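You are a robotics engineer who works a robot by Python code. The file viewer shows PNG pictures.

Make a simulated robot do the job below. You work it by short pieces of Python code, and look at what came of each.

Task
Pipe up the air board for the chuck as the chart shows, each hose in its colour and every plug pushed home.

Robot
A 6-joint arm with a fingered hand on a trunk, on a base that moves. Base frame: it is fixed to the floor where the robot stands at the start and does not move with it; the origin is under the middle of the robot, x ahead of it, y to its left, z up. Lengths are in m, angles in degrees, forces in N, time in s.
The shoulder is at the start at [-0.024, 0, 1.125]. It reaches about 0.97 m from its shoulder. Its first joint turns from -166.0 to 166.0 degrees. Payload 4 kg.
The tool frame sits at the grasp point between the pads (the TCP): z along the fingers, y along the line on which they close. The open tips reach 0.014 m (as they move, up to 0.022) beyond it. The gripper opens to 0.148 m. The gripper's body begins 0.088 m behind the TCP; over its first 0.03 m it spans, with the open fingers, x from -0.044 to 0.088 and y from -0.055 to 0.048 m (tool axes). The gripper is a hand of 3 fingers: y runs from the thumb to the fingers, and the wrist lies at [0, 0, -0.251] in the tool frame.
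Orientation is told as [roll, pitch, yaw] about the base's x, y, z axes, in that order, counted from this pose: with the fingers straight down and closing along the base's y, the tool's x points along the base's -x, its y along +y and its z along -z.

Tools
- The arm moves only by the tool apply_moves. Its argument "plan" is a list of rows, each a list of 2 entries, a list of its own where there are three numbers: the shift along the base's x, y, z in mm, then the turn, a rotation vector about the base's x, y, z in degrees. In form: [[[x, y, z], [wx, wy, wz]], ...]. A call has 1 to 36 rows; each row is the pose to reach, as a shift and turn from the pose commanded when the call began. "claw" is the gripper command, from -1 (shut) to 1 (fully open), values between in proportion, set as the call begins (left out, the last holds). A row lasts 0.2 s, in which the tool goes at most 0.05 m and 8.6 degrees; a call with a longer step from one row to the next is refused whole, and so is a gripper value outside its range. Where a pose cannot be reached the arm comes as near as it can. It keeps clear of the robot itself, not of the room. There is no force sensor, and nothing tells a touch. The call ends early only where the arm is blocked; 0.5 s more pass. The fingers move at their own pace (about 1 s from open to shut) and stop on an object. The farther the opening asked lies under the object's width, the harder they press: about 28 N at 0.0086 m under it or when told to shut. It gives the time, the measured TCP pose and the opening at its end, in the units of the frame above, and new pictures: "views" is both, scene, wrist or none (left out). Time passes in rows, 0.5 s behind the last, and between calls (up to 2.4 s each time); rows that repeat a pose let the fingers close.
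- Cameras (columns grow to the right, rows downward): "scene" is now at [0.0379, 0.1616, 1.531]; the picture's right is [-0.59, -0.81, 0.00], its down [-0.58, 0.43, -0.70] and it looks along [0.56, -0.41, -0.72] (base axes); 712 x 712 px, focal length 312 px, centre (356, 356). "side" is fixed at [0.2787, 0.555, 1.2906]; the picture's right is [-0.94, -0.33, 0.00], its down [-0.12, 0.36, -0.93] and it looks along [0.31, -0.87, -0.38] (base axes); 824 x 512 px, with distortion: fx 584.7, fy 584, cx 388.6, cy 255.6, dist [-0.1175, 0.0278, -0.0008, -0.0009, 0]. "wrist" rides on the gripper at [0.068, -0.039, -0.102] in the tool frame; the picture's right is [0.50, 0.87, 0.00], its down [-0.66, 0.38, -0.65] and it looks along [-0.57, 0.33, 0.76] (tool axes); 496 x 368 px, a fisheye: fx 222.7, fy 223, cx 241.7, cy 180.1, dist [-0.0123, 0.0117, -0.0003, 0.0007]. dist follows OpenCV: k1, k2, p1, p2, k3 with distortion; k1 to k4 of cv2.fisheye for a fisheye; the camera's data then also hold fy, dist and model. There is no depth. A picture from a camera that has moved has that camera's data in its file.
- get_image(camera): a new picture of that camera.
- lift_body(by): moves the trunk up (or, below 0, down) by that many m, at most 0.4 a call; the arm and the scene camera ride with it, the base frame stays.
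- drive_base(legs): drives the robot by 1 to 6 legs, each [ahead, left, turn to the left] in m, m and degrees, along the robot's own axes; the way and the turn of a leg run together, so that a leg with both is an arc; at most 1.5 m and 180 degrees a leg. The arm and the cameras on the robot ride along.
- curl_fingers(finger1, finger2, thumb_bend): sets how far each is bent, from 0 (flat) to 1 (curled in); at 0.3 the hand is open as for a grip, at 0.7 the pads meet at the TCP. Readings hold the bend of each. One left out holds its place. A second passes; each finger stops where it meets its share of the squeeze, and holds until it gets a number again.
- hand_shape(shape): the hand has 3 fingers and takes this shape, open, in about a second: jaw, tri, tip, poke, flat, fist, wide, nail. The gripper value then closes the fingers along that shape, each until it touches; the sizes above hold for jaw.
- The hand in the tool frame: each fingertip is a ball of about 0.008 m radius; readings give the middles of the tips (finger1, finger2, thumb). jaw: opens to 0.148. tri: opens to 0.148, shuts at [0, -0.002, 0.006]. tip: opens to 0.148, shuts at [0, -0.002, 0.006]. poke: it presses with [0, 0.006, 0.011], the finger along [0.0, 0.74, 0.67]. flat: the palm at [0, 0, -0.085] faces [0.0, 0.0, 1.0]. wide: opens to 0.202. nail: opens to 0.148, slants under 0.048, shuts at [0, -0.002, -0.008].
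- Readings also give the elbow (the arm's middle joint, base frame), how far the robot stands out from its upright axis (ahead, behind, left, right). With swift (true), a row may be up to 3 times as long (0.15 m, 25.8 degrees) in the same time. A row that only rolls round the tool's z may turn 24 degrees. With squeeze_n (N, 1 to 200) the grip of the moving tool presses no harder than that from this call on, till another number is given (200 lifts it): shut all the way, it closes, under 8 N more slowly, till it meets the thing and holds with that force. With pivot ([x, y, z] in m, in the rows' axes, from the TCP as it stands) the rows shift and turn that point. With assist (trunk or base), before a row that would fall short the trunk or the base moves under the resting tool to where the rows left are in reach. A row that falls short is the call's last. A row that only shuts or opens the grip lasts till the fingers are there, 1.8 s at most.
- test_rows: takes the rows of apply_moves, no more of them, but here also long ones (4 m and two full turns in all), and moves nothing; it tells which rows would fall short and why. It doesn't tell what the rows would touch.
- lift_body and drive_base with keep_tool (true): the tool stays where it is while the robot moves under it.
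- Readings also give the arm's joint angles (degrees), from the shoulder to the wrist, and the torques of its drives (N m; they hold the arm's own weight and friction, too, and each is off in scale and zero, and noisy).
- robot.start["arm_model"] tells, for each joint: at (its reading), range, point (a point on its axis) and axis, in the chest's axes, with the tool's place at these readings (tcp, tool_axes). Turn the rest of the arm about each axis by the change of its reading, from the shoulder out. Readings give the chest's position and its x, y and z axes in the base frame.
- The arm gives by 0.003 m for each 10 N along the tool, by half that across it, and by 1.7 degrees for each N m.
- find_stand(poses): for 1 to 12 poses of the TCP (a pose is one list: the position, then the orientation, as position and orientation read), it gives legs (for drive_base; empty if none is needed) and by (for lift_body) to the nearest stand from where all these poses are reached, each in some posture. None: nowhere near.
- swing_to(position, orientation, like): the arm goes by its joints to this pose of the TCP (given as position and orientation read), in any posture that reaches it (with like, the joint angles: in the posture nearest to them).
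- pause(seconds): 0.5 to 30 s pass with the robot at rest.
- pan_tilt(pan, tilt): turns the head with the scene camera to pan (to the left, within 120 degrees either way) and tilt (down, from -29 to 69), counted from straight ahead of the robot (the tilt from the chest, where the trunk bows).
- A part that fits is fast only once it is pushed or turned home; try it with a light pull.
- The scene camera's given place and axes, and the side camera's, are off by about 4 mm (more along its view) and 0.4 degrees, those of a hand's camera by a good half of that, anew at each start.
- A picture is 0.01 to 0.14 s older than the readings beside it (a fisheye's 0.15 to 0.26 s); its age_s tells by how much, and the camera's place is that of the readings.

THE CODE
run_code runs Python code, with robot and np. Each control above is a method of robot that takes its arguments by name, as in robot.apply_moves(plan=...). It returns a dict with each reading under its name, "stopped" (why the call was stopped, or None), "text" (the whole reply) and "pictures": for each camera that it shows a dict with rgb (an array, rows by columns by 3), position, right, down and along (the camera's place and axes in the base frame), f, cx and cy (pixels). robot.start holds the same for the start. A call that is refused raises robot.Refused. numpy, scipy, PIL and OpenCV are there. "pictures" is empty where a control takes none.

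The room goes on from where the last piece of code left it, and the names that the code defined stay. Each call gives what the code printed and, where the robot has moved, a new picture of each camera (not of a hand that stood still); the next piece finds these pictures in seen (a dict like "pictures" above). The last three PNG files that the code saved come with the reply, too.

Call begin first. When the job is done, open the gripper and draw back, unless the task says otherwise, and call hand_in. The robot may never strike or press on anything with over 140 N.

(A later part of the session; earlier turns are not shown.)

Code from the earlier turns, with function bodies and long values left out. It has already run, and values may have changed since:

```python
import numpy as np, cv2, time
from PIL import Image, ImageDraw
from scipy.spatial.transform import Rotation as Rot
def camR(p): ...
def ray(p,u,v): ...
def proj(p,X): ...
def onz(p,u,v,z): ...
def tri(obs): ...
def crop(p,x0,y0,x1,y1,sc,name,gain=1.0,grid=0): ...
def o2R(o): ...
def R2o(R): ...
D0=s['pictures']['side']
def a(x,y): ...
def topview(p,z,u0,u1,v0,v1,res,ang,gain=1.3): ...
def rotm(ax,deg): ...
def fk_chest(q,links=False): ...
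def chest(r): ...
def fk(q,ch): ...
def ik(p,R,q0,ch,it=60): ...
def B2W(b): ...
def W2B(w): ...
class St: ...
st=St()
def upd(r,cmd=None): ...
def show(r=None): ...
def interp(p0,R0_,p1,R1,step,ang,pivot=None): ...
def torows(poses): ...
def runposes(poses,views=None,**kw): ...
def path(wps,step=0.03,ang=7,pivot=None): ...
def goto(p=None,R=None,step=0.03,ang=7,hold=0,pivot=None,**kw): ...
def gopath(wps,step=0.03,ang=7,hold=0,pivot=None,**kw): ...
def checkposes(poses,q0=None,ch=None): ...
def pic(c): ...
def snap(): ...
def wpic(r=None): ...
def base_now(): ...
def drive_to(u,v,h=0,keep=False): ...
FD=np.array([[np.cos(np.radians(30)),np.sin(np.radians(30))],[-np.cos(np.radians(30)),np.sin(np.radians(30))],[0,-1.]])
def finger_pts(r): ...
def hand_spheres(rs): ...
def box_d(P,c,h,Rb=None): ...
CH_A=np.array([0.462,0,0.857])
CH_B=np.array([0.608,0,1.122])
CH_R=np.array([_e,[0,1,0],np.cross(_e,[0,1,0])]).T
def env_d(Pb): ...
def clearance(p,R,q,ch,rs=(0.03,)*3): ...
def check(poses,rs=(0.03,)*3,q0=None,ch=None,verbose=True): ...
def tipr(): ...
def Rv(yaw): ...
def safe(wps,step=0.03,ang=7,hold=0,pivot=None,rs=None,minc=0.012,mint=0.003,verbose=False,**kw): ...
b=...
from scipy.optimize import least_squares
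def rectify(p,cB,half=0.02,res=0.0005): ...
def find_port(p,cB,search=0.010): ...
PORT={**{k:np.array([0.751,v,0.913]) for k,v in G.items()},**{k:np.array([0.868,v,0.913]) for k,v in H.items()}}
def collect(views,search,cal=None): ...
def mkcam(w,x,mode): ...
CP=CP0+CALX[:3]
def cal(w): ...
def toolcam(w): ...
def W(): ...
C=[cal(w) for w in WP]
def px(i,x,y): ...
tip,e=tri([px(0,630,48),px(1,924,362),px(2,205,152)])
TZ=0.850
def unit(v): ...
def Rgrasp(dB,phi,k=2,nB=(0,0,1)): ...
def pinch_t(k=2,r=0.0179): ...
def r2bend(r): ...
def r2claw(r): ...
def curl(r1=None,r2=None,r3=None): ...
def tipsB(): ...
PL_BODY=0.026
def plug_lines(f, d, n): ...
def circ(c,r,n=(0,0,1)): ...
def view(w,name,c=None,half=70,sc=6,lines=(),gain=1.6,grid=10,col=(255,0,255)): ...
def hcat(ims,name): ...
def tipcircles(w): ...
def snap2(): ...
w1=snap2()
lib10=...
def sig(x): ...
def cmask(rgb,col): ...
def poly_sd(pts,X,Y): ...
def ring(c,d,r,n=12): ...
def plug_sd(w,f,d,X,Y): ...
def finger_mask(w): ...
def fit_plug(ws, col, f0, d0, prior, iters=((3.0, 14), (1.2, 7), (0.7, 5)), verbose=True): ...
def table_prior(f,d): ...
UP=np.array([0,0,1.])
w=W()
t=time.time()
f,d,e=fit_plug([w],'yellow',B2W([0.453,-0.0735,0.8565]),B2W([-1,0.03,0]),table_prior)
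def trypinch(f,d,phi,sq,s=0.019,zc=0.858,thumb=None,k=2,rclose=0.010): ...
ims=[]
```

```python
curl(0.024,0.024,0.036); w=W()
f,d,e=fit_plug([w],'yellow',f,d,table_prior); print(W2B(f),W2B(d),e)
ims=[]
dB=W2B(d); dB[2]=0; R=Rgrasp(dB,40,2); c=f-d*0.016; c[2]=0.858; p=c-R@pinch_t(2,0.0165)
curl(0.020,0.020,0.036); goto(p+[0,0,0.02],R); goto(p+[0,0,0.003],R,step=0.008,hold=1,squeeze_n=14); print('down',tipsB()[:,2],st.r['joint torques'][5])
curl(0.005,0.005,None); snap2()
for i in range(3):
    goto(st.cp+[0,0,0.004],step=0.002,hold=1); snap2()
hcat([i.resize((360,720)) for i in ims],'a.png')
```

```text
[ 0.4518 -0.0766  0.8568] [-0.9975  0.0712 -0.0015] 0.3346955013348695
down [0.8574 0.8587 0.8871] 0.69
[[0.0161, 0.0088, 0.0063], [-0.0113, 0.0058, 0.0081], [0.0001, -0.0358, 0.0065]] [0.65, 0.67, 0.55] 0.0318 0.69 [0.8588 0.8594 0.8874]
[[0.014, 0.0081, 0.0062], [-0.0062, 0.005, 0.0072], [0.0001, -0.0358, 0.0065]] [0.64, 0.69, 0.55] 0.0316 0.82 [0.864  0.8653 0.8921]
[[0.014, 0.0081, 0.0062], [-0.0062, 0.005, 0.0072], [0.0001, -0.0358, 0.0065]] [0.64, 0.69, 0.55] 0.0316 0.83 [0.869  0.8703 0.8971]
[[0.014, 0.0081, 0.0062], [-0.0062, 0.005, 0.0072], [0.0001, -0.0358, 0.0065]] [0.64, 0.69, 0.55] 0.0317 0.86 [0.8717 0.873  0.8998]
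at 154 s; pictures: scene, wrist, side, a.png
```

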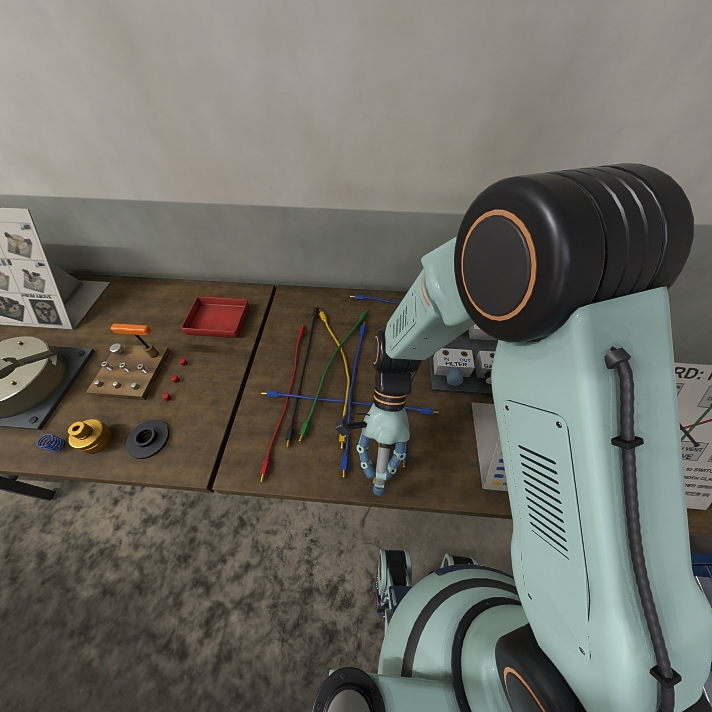

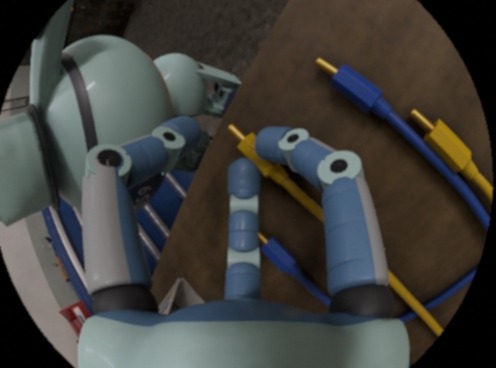

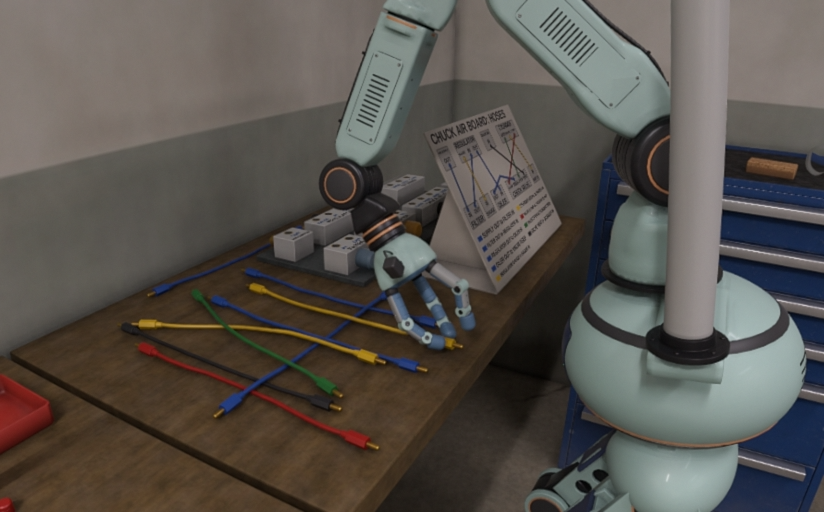

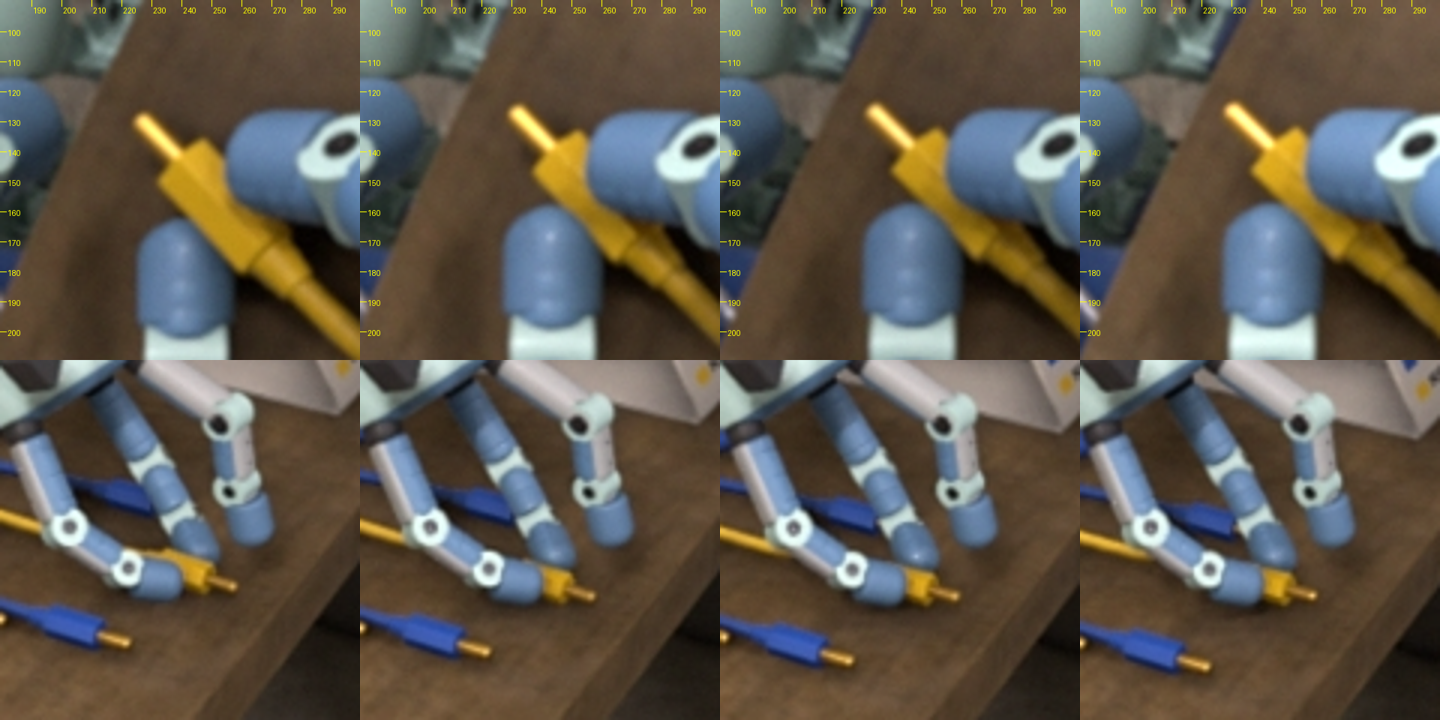

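```python
w=st.w; tc=toolcam(w)
f0=w['tR'].T@(f+[0,0,0.008]-w['tp']); d0=w['tR'].T@d
xm=w['tips'][:2,0].mean()
ft,dt,e=fit_plug([tc],'yellow',f0,d0,lambda f,d: np.array([(f[0]-xm)/0.001,d[0]/0.05])); print(ft,dt,e, W2B(w['tp']+w['tR']@ft))
for t in w['tips'][:2]:
    q=t-ft; print('along',q@dt,'perp',q-dt*(q@dt),np.linalg.norm(q-dt*(q@dt)))
ims=[]
goto(st.cp+B2W([0.02,0,0.08]),step=0.008,hold=1); snap2(); d1=pic('side')
hcat([view(tc,None,lines=plug_lines(ft,dt,w['tR'].T@UP),half=60,sc=5),crop(d1,230,220,500,400,3.3,None,1.4)],'a.png')
```

```text
[ 0.0129 -0.0056  0.0045] [-0.0316 -0.699   0.7144] 0.3408766997821016 [ 0.4589 -0.0649  0.8818]
along -0.008427756807128697 perp [0.0008 0.0078 0.0077] 0.010990318735323322
along -0.004908682512992852 perp [-0.0193  0.0072  0.0062] 0.021472886023940055
[[0.014, 0.0081, 0.0062], [-0.0058, 0.0049, 0.006], [0.0001, -0.0358, 0.0065]] [0.65, 0.69, 0.55] 0.0314 0.86 [0.9523 0.9546 0.9804]
at 157 s; pictures: scene, wrist, side, a.png
```

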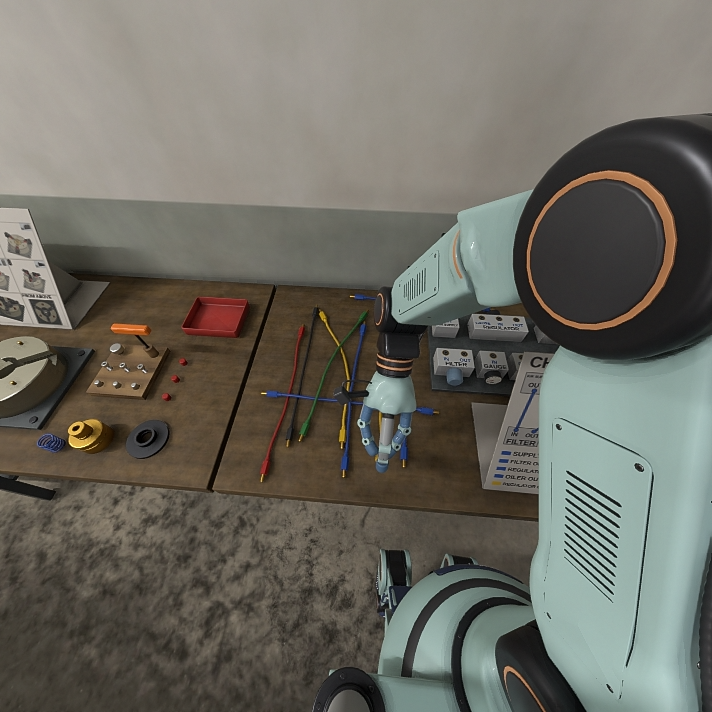

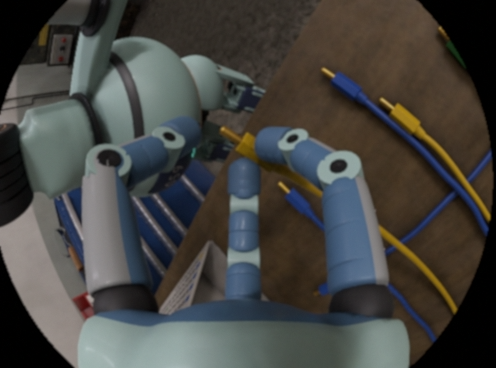

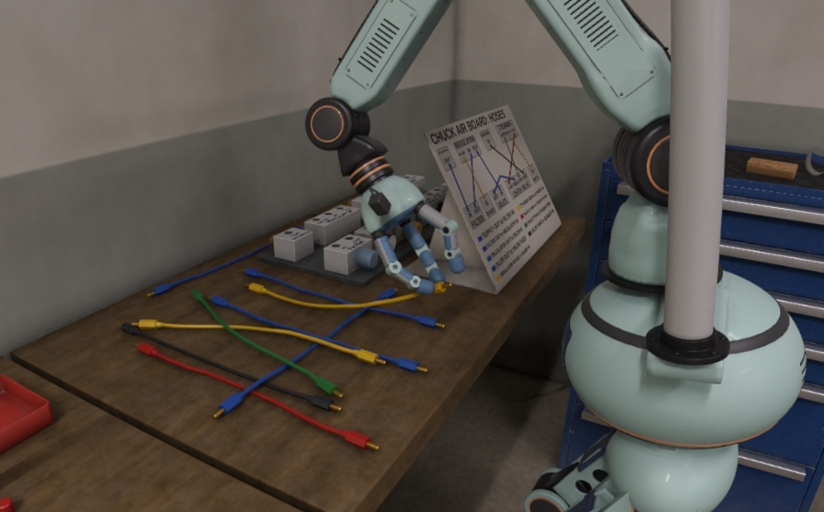

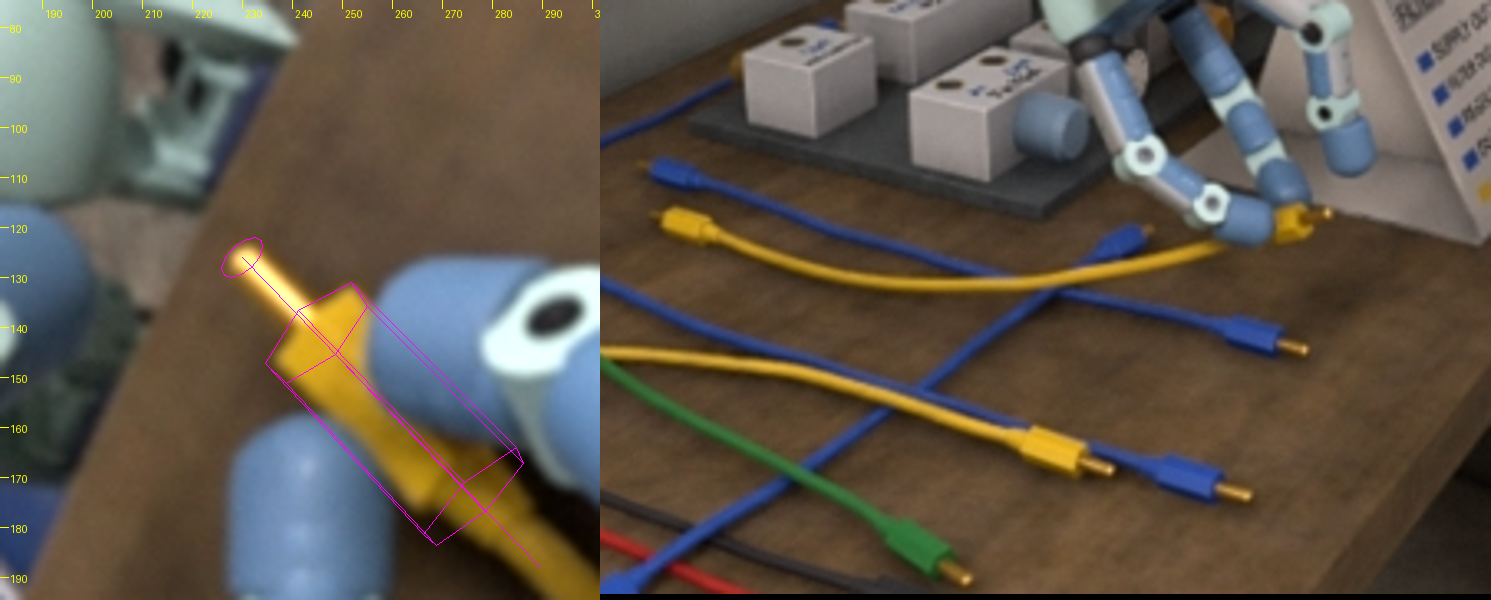

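```python
for uv in [(240,48),(330,100)]: print(W2B(onz(C[0],*uv,0.85)))
Image.fromarray(topview(C[0],0.85,0.36,0.56,-0.2,0.05,0.0005,-10,1.6)).save('b.png')
pB=W2B(st.cp); print(pB)
safe([(B2W([0.40,pB[1],0.90]),None),(B2W([0.362,pB[1],0.876]),None)],step=0.01,hold=2,mint=-0.01,verbose=True); ims=[]; snap2()
d1=pic('side'); crop(d1,300,240,600,440,4,'a.png',1.4)
```

```text
[ 0.4393 -0.0916  0.85  ]
[ 0.4357 -0.0194  0.85  ]
[ 0.4853 -0.0776  0.9629]
ikerr 0.0002 dq 2 marg 11 {'chart': 0.126, 'table': 0.022, 'blocks': 0.176, 'wall': 0.407} qend [-30.  30.   0. 136.  25.  45.  11.]
[[0.014, 0.0081, 0.0062], [-0.0058, 0.0049, 0.006], [0.0001, -0.0358, 0.0065]] [0.65, 0.69, 0.55] 0.0309 0.89 [0.8656 0.8679 0.8937]
at 161 s; pictures: scene, wrist, side, b.png, a.png
```

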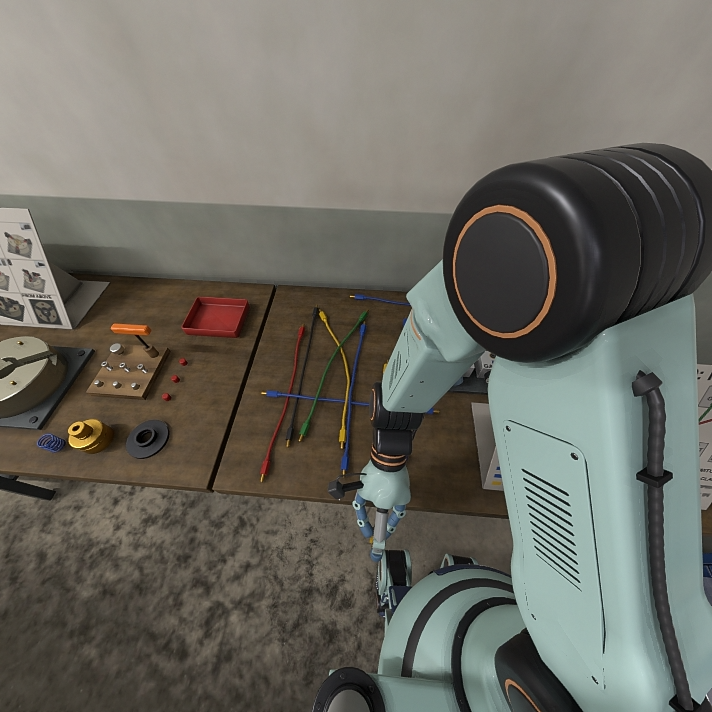

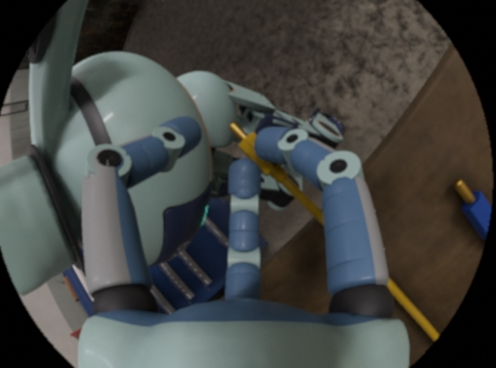

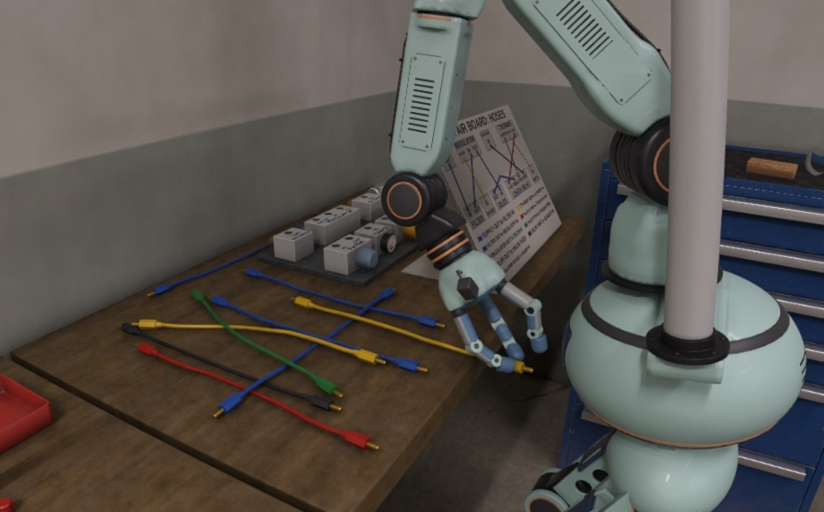

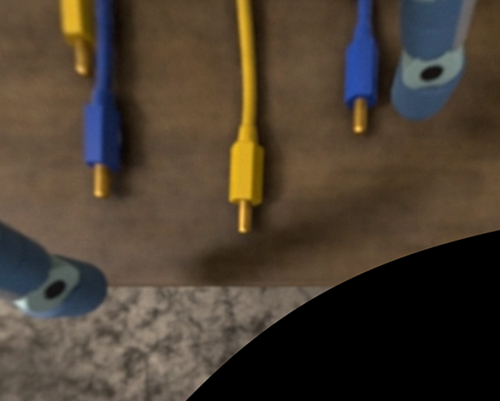

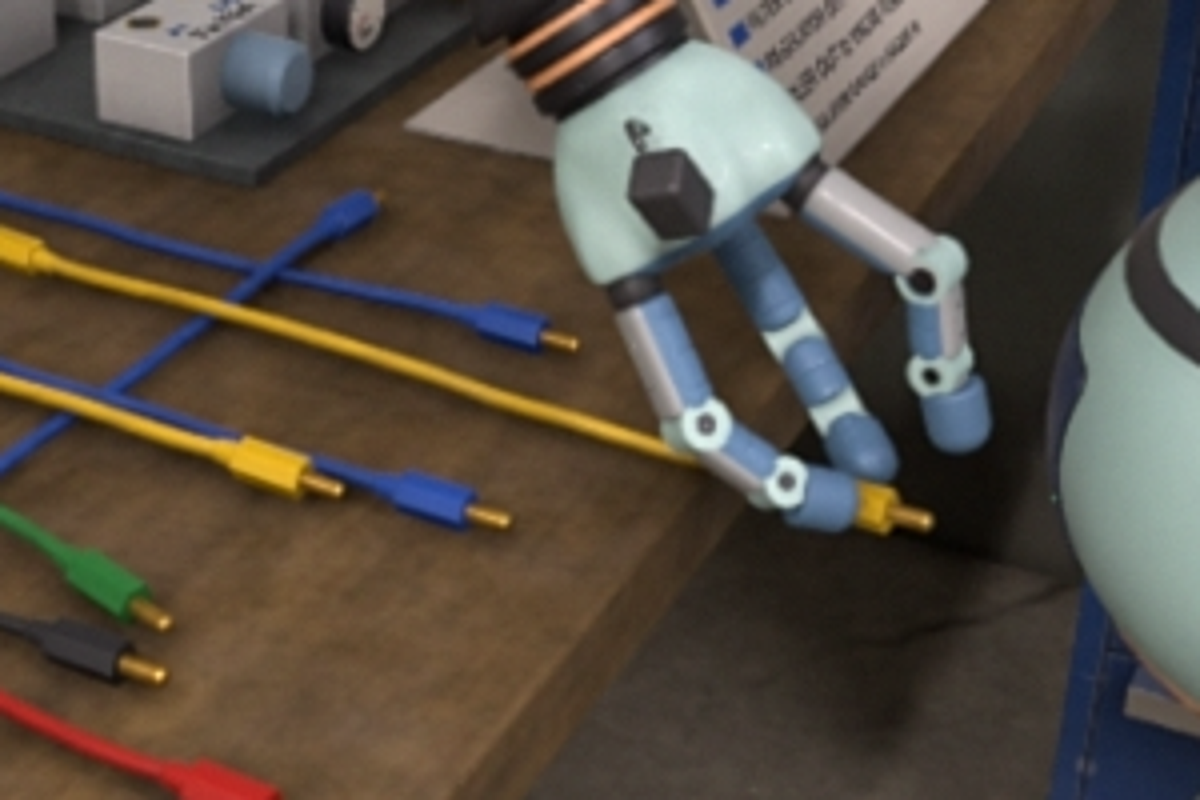

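```python
lib11=r'''
def env_d(Pb):
    o={}
    o['chart']=np.minimum(box_d(Pb,(CH_A+CH_B)/2+[0,-0.49,0],np.array([0.156,0.215,0.004]),CH_R),box_d(Pb,np.array([0.58,-0.49,0.93]),np.array([0.035,0.17,0.075])))
    o['table']=np.minimum(box_d(Pb,np.array([0.716,0.2,TZ-0.02]),np.array([0.3,0.98,0.02])),box_d(Pb,np.array([0.785,-0.475,0.854]),np.array([0.125,0.30,0.005])))
    o['blocks']=np.minimum(box_d(Pb,np.array([0.7375,-0.482,0.88]),np.array([0.031,0.281,0.0263])),box_d(Pb,np.array([0.8625,-0.478,0.88]),np.array([0.036,0.27,0.0263])))
    o['wall']=1.08-Pb[:,0]
    return o
def spic():
    return pic('side')
def sview(d,c,half=60,sc=4,gain=1.5,lines=()):
    return view(d,None,c=proj(d,c),half=half,sc=sc,gain=gain,lines=lines,grid=20)
'''
exec(lib11)
goto(B2W([0.372,pB[1],0.870]),step=0.005,hold=1)
curl(0.026,0.026,0.036); w=W(); d1=spic()
hcat([view(w,None,half=70,sc=5),sview(d1,st.p,70,5)],'a.png')
```

```text
at 164 s; pictures: scene, wrist, side, a.png
```

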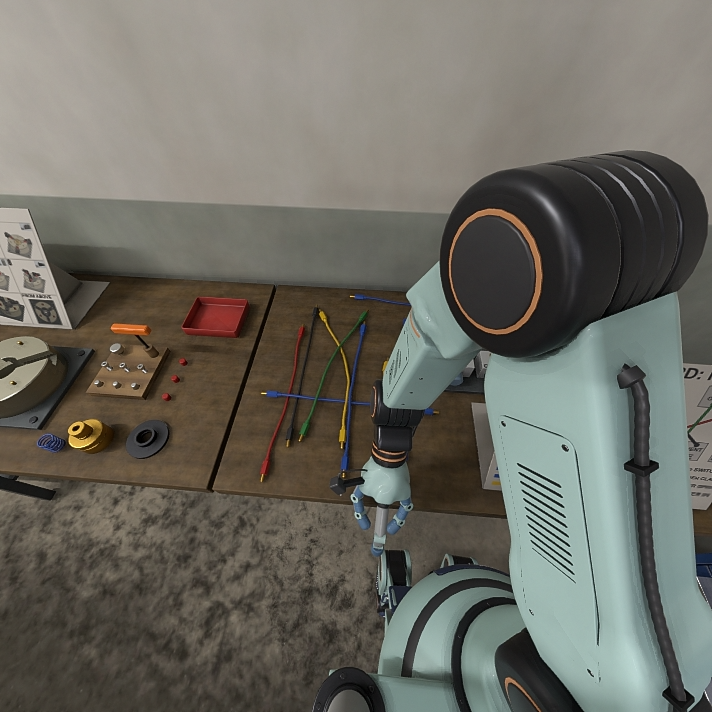

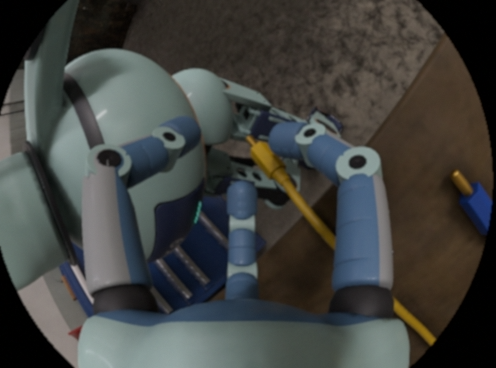

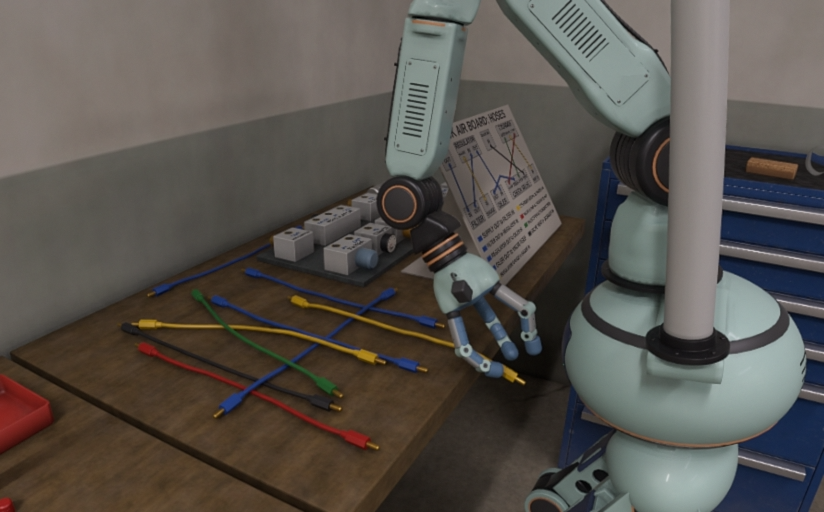

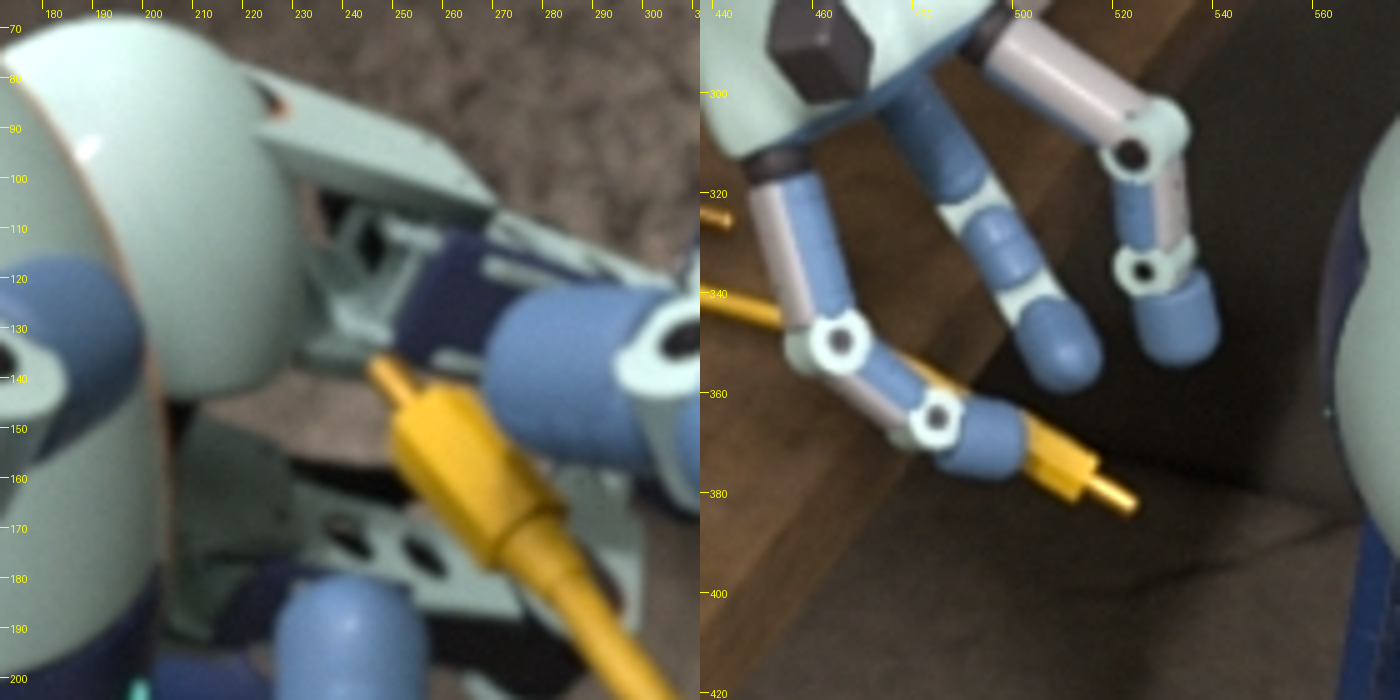

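```python
wa=st.w
R=Rgrasp([-1,0.03,0],60); safe([(B2W([0.365,pB[1],0.89]),R)],hold=2,verbose=True); wb=W()
def maskview(w,col,c=(250,150),h=60):
    m,br=cmask(w['rgb'],col); fm=finger_mask(w); a=np.stack([m,br,fm],-1)*255
    return view({**w,'rgb':a.astype(np.uint8)},None,c=c,half=h,sc=3,gain=1)
for w,pts in [(w1,[(240,150),(232,132),(234,130),(262,175),(275,175),(210,180),(280,110)]),(C[0],[(235,95),(245,100),(252,80),(256,81),(222,95),(215,110),(290,160),(300,178)])]:
    print([tuple(int(x) for x in w['rgb'][y,x]) for x,y in pts])
hcat([view(wb,None,c=(250,150),half=60,sc=3),maskview(wb,'yellow'),maskview(wa,'yellow'),maskview(C[0],'yellow',(240,110))],'a.png')
hcat([view(C[2],None,c=(400,150),half=80,sc=2.5)]+[maskview(C[2],c,(400,150),60) for c in('blue','green','black','red')],'b.png')
```

```text
ikerr 0.0000 dq 8 marg 17 {'chart': 0.126, 'table': 0.02, 'blocks': 0.148, 'wall': 0.443} qend [-26.  41.   0. 124.  23.  67.   8.]
[(137, 106, 22), (184, 147, 72), (107, 79, 31), (114, 88, 29), (7, 2, 0), (57, 43, 31), (58, 45, 36)]
[(69, 51, 3), (136, 106, 23), (71, 50, 16), (148, 114, 53), (32, 24, 14), (32, 23, 14), (12, 8, 6), (48, 52, 81)]
at 165 s; pictures: scene, wrist, side, a.png, b.png
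```

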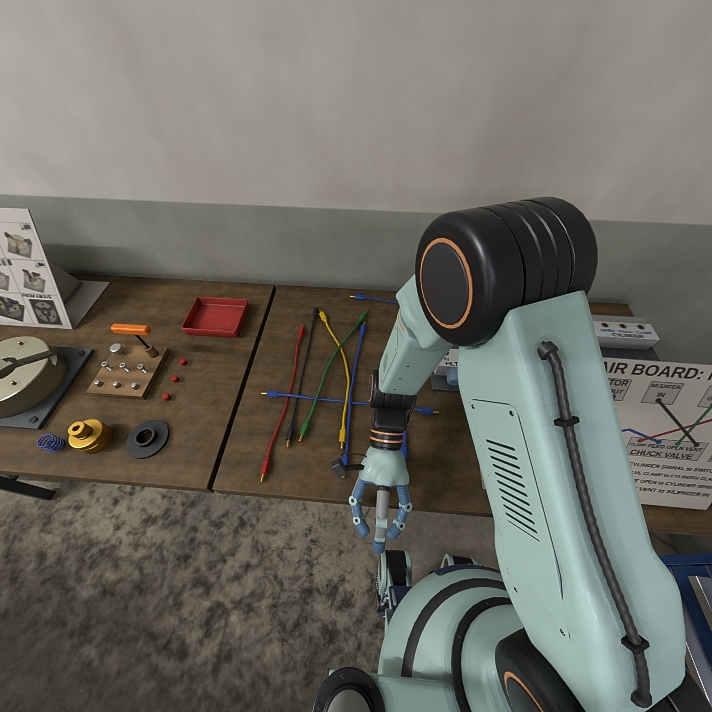

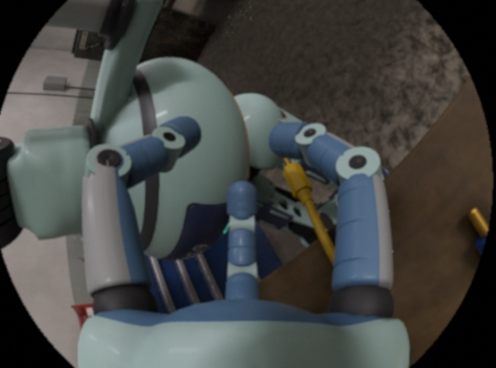

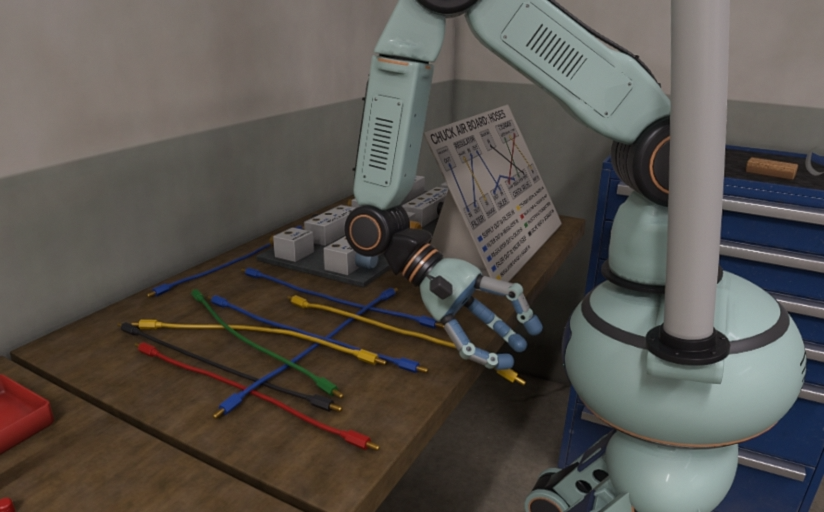

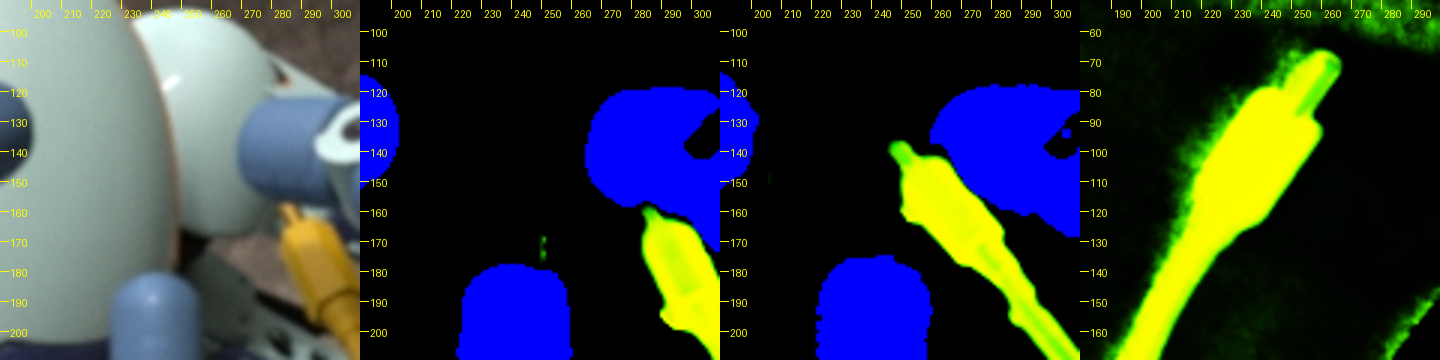

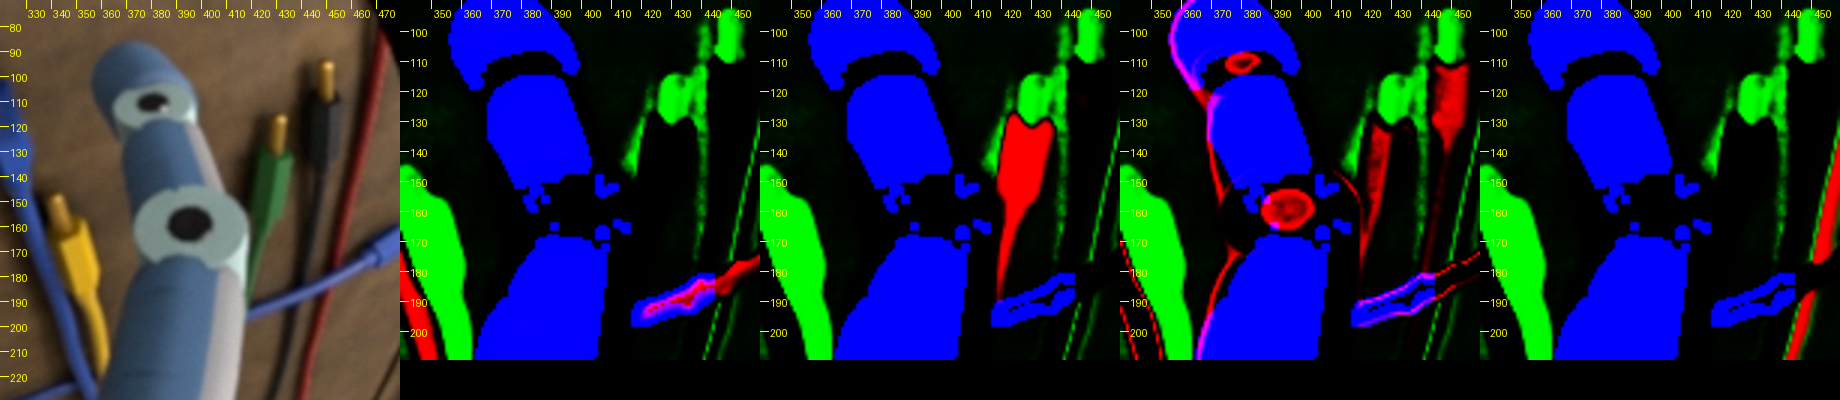

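```python
lib12=r'''
def cmask(rgb,col):
    a=cv2.GaussianBlur(rgb.astype(np.float32),(0,0),0.6)+2; R_,G_,B_=a[...,0],a[...,1],a[...,2]
    yl=(R_+G_)/2-B_
    brass=np.maximum(sig((yl-33)/3)*sig((0.52-B_/R_)/0.03),sig((yl-52)/4))*sig((G_/R_-0.55)/0.03)*sig((1.0-G_/R_)/0.03)
    if col=='yellow': m=brass
    elif col=='red': m=sig((0.5-G_/R_)/0.04)*sig((R_-15)/3)
    elif col=='green': m=sig((G_/R_-1.25)/0.08)*sig((G_/B_-1.25)/0.06)
    elif col=='blue': m=sig((B_/G_-1.55)/0.06)
    elif col=='black': m=sig((B_/R_-0.88)/0.04)*sig((1.3-B_/R_)/0.04)*sig((52-G_)/4)
    return m,brass
def scal(d):
    c=dict(d); c['position']=np.array(d['position'])+SIDEX[:3]; c['right'],c['down'],c['along']=Rot.from_rotvec(SIDEX[3:]).as_matrix()@camR(d); return c
def spic(): return scal(pic('side'))
'''
exec(lib12)
so=[('supply',169,499),('filt_in',336,545),('filt_out',381,519),('gauge',447,483),('reg_g',266,454),('reg_in',310,434),('reg_out',351,414),('sil',435,374),('oil_out',511,450),('oil_in',545,430),('c_open',526,332),('c_sig',556,318),('c_clamp',586,305),('v_clamp',603,398),('v_feed',634,380),('v_open',663,364),('v_vent',691,349)]
Xs=[B2W(PORT[k]) for k,_,_ in so]+[tip,tip]; us=[b(x,y)[1:] if callable(b) else (240+x/3.5-.5,90+y/3.5-.5) for _,x,y in so]
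Image.fromarray(D0['rgb']).save('/tmp/d0.png')
m,br=cmask(D0['rgb'],'yellow'); us+=[(459.3,350.3)]*2
def res(x):
    global SIDEX; SIDEX=x; return np.r_[((proj(scal(D0),np.array(Xs))-np.array(us))/0.4).ravel(),x[:3]/0.005,x[3:]/0.007]
sol=least_squares(res,np.zeros(6),x_scale=0.001); SIDEX=sol.x; print(SIDEX,np.abs(sol.fun[:-6]).max()*0.4)
d1=spic()
f,d,e=fit_plug([wa,wb,d1],'yellow',B2W([0.356,-0.078,0.843]),B2W([-1,0,-0.3]),lambda f,d: np.zeros(1)); print(W2B(f),W2B(d),e)
L=plug_lines(f,d,UP)
hcat([view(wa,None,c=(260,160),half=50,sc=4,lines=L),view(wb,None,c=(280,170),half=50,sc=4,lines=L),sview(d1,f,25,8,lines=L),view(scal(D0),None,c=(450,348),half=25,sc=8,lines=plug_lines(B2W([0.457,-0.0735,0.8565]),B2W([-1,0.03,0]),UP))],'a.png')
```

```text
[-0.0004 -0.0043 -0.0029 -0.0018  0.006  -0.0009] 0.6903972895838706
[ 0.3559 -0.0865  0.8265] [-0.9302 -0.0513 -0.3635] 0.2328109246525469
at 165 s; pictures: d0.png, a.png
```

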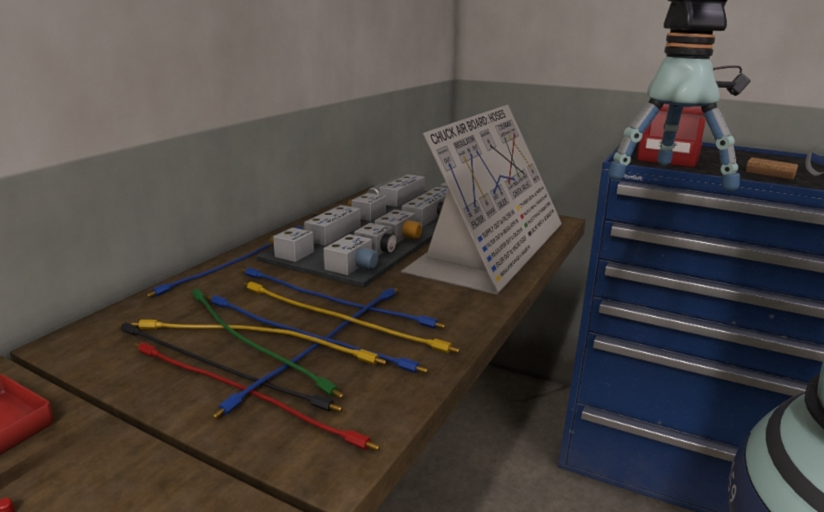

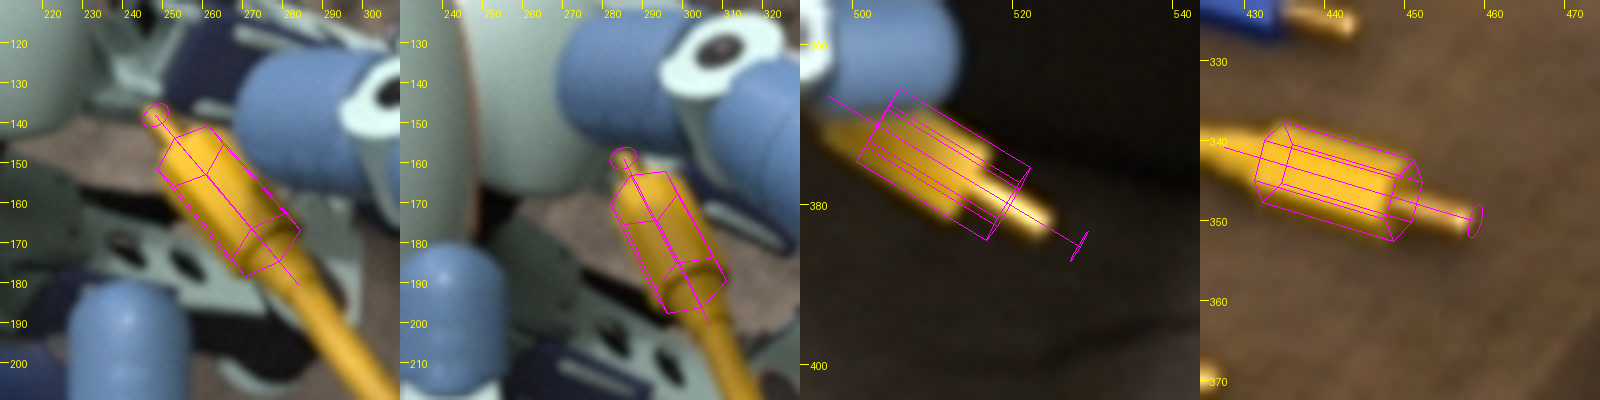

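```python
for ob in ([(wa,247,137),(d1,524.2,382.3)],[(wb,284.3,157.5),(d1,524.2,382.3)],[(wa,247,137),(wb,284.3,157.5)]):
    X,e=tri(ob); print(W2B(X),e)
import re
lib10b=lib10[lib10.index('def fit_plug'):].replace("if col=='yellow': o.append(np.maximum(sb,sp)-np.maximum(m,br))","wt=w.get('wt',4.0 if w.get('model')!='fisheye' else 1.0)\n                if col=='yellow': o.append(wt*(np.maximum(sb,sp)-np.maximum(m,br)))").replace("o.append(np.maximum(sb,sp)-np.maximum(m,br)); ","o.append(wt*(np.maximum(sb,sp)-np.maximum(m,br))); ").replace("o.append(0.7*ww","o.append(wt*0.7*ww")
exec(lib10b)
f,d,e=fit_plug([wa,wb,d1],'yellow',f,d,lambda f,d: np.zeros(1)); print(W2B(f),W2B(d),e)
L=plug_lines(f,d,UP)
hcat([view(wa,None,c=(260,160),half=50,sc=4,lines=L),view(wb,None,c=(280,170),half=50,sc=4,lines=L),sview(d1,f,25,8,lines=L+tipcircles(wb))],'a.png')
```

```text
[ 0.3464 -0.0817  0.8297] [0.0018 0.0018]
[ 0.347  -0.0822  0.8291] [0.0013 0.0013]
[ 0.3412 -0.0869  0.8216] [0. 0.]
[ 0.3566 -0.084   0.8292] [-0.9722  0.233   0.0227] 0.5685259437096605
at 165 s; pictures: a.png
```

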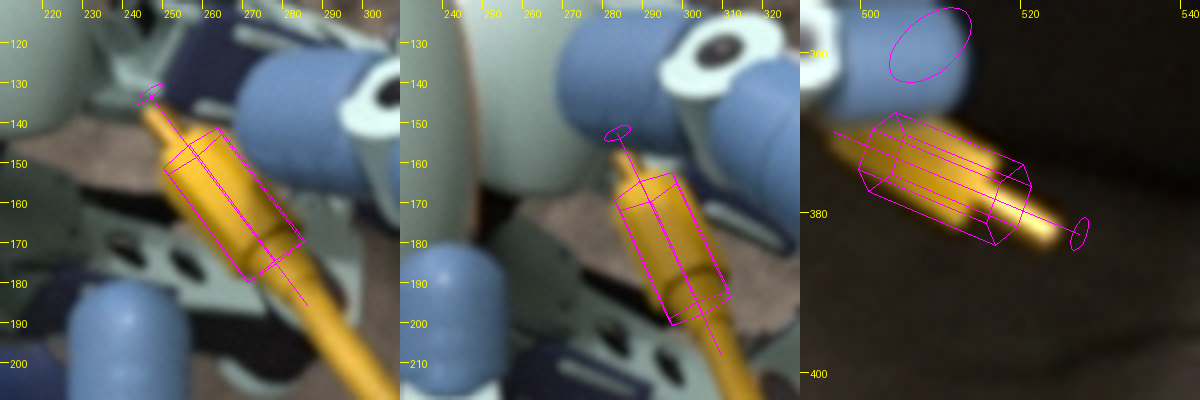

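```python
R2=Rgrasp([-1,0.0,0],50,0)
ps=path([(B2W([0.37,-0.083,0.905]),st.cR),(B2W([0.37,-0.083,0.905]),R2)]); check(ps)
safe([(B2W([0.37,-0.083,0.905]),st.cR),(B2W([0.37,-0.083,0.905]),R2),(B2W([0.372,-0.083,0.875]),R2)],hold=2); wc=W()
f,d,e=fit_plug([wa,wb,wc],'yellow',B2W([0.359,-0.084,0.831]),B2W([-0.93,-0.04,-0.36]),lambda f,d: np.zeros(1)); print(W2B(f),W2B(d),e)
L=plug_lines(f,d,UP)
hcat([view(w,None,c=proj(w,f),half=50,sc=4,lines=L) for w in (wa,wb,wc)],'a.png')
```

```text
ikerr 0.0002 dq 7 marg 18 {'chart': 0.12, 'table': 0.017, 'blocks': 0.15, 'wall': 0.438} qend [ -27.   32.    0.  129.   21.   60. -110.]
[ 0.358  -0.0831  0.8327] [-0.9288 -0.0446 -0.3678] 0.20503869699199012
at 170 s; pictures: scene, wrist, side, a.png
```

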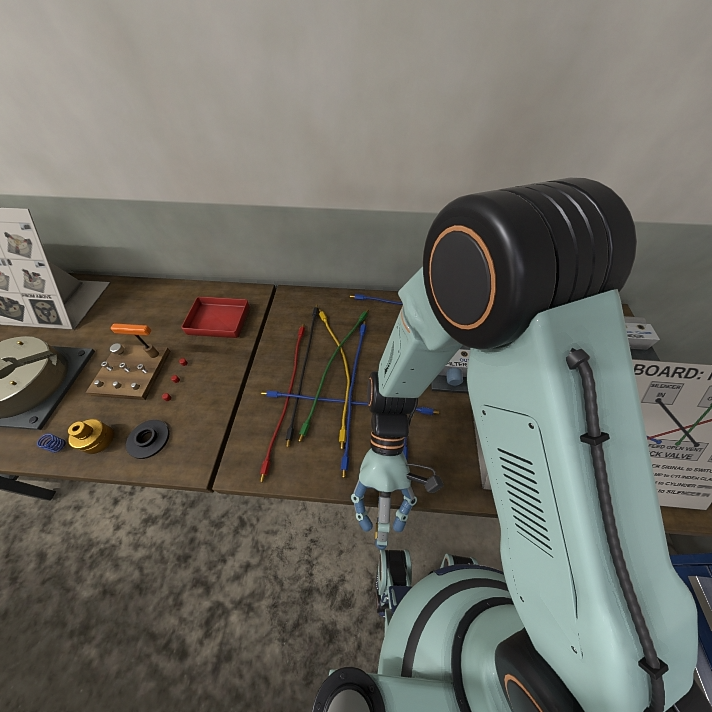

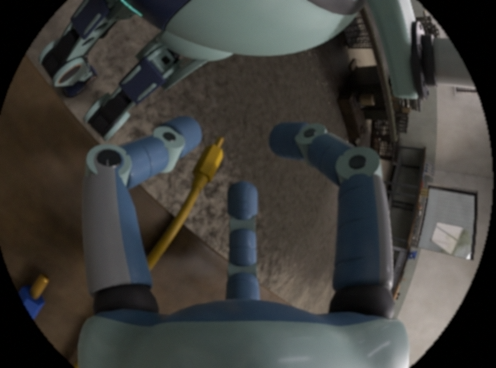

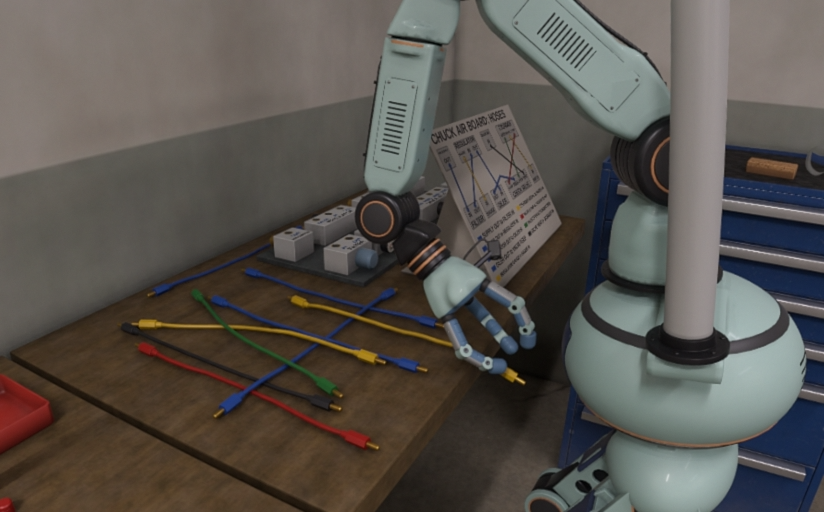

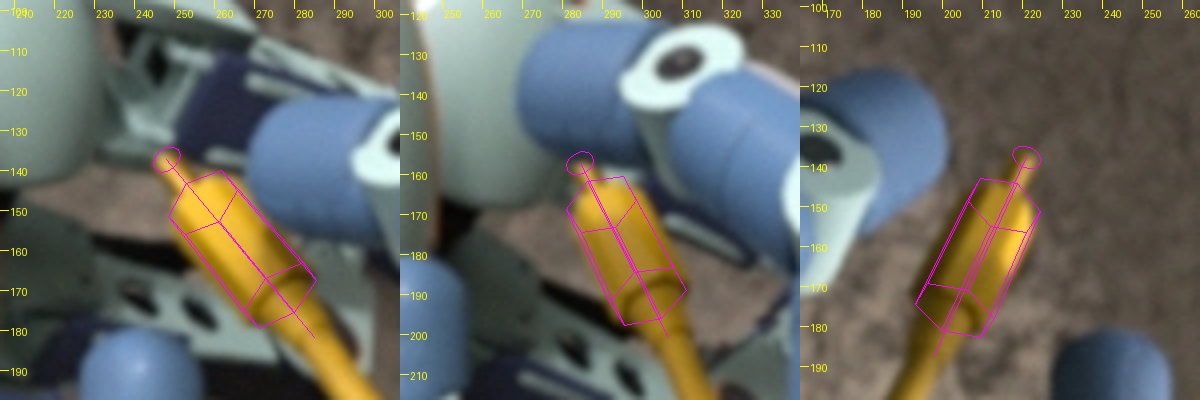

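```python
dB=W2B(d); dh=unit([dB[0],dB[1],0]); c=f-d*0.016+[0,0,0.002]
for phi in (35,40,45,50,55):
    R=Rgrasp(dh,phi,0); p=c-R@[0,0,0.006]; q,e=ik(p,R,st.q,chest(st.r)); print(phi,clearance(p,R,q,chest(st.r),(0.024,)*3),q)
```

```text
35 {'chart': 0.12987058168880034, 'table': -0.0015641058251352844, 'blocks': 0.21240415046746997, 'wall': 0.5051158060218182} [ -31.5373   33.038     0.      134.1786   20.1056   39.1091 -109.706 ]
40 {'chart': 0.12380172844907313, 'table': -0.0025873548423154726, 'blocks': 0.19329714627416808, 'wall': 0.4873600555533549} [ -30.0727   35.9093    0.      130.8254   20.1054   44.6075 -110.8621]
45 {'chart': 0.11822077862082321, 'table': -0.004389408841768168, 'blocks': 0.174836497334726, 'wall': 0.47087467207582107} [ -28.8021   38.9196    0.      127.4705   20.0439   49.9756 -111.7752]
50 {'chart': 0.11326045091968971, 'table': -0.008523960414649175, 'blocks': 0.15733853325131095, 'wall': 0.4557745761719038} [ -27.7051   42.0426    0.      124.1232   19.9661   55.2276 -112.5089]
55 {'chart': 0.10903810297437554, 'table': -0.012733464905248933, 'blocks': 0.14121050397625612, 'wall': 0.4421735070608604} [ -26.7639   45.2552    0.      120.7947   19.8997   60.3734 -113.1069]
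at 170 s; pictures: none, as the robot has not moved
```

```python
c=f-d*0.015+[0,0,0.004]; R=Rgrasp(dh,40,0); p=c-R@[0,0,0.006]
goto(p+[0,0,0.025],R,claw=r2claw(0.023),hold=2); print(st.r['fingertips'],st.r['joint torques'])
goto(p,R,step=0.006,hold=1); print(st.r['fingertips'],st.r['joint torques'])
ims=[]; snap2()
goto(claw=-1,squeeze_n=10,hold=4); snap2()
goto(st.cp+[0,0,0.03],step=0.008,squeeze_n=28,hold=2); snap2()
hcat(ims,'a.png')
```

```text
[[0.0158, 0.0088, 0.0051], [-0.0164, 0.0087, 0.0048], [-0.0004, -0.0211, 0.0049]] [-0.34, -13.47, -0.19, -2.58, -0.01, 0.88, 0.05]
[[0.0197, 0.0122, 0.0061], [-0.0188, 0.0124, 0.0062], [-0.0004, -0.0211, 0.0049]] [-0.48, -13.52, -0.18, -3.34, -0.15, -0.92, -0.12]
[[0.0197, 0.0122, 0.0061], [-0.0188, 0.0124, 0.0062], [-0.0001, -0.0216, 0.006]] [0.62, 0.62, 0.62] 0.0303 -0.89 [0.8582 0.8368 0.8369]
[[0.0062, 0.0032, 0.0053], [-0.0128, 0.007, 0.0058], [-0.0005, -0.0128, 0.0064]] [0.71, 0.66, 0.67] 0.0099 0.85 [0.8472 0.8374 0.8376]
[[0.0044, 0.0026, 0.0038], [-0.0125, 0.0079, 0.0057], [0.0, -0.0126, 0.0047]] [0.72, 0.67, 0.67] 0.0097 0.84 [0.8773 0.868  0.8693]
at 178 s; pictures: scene, wrist, side, a.png
```

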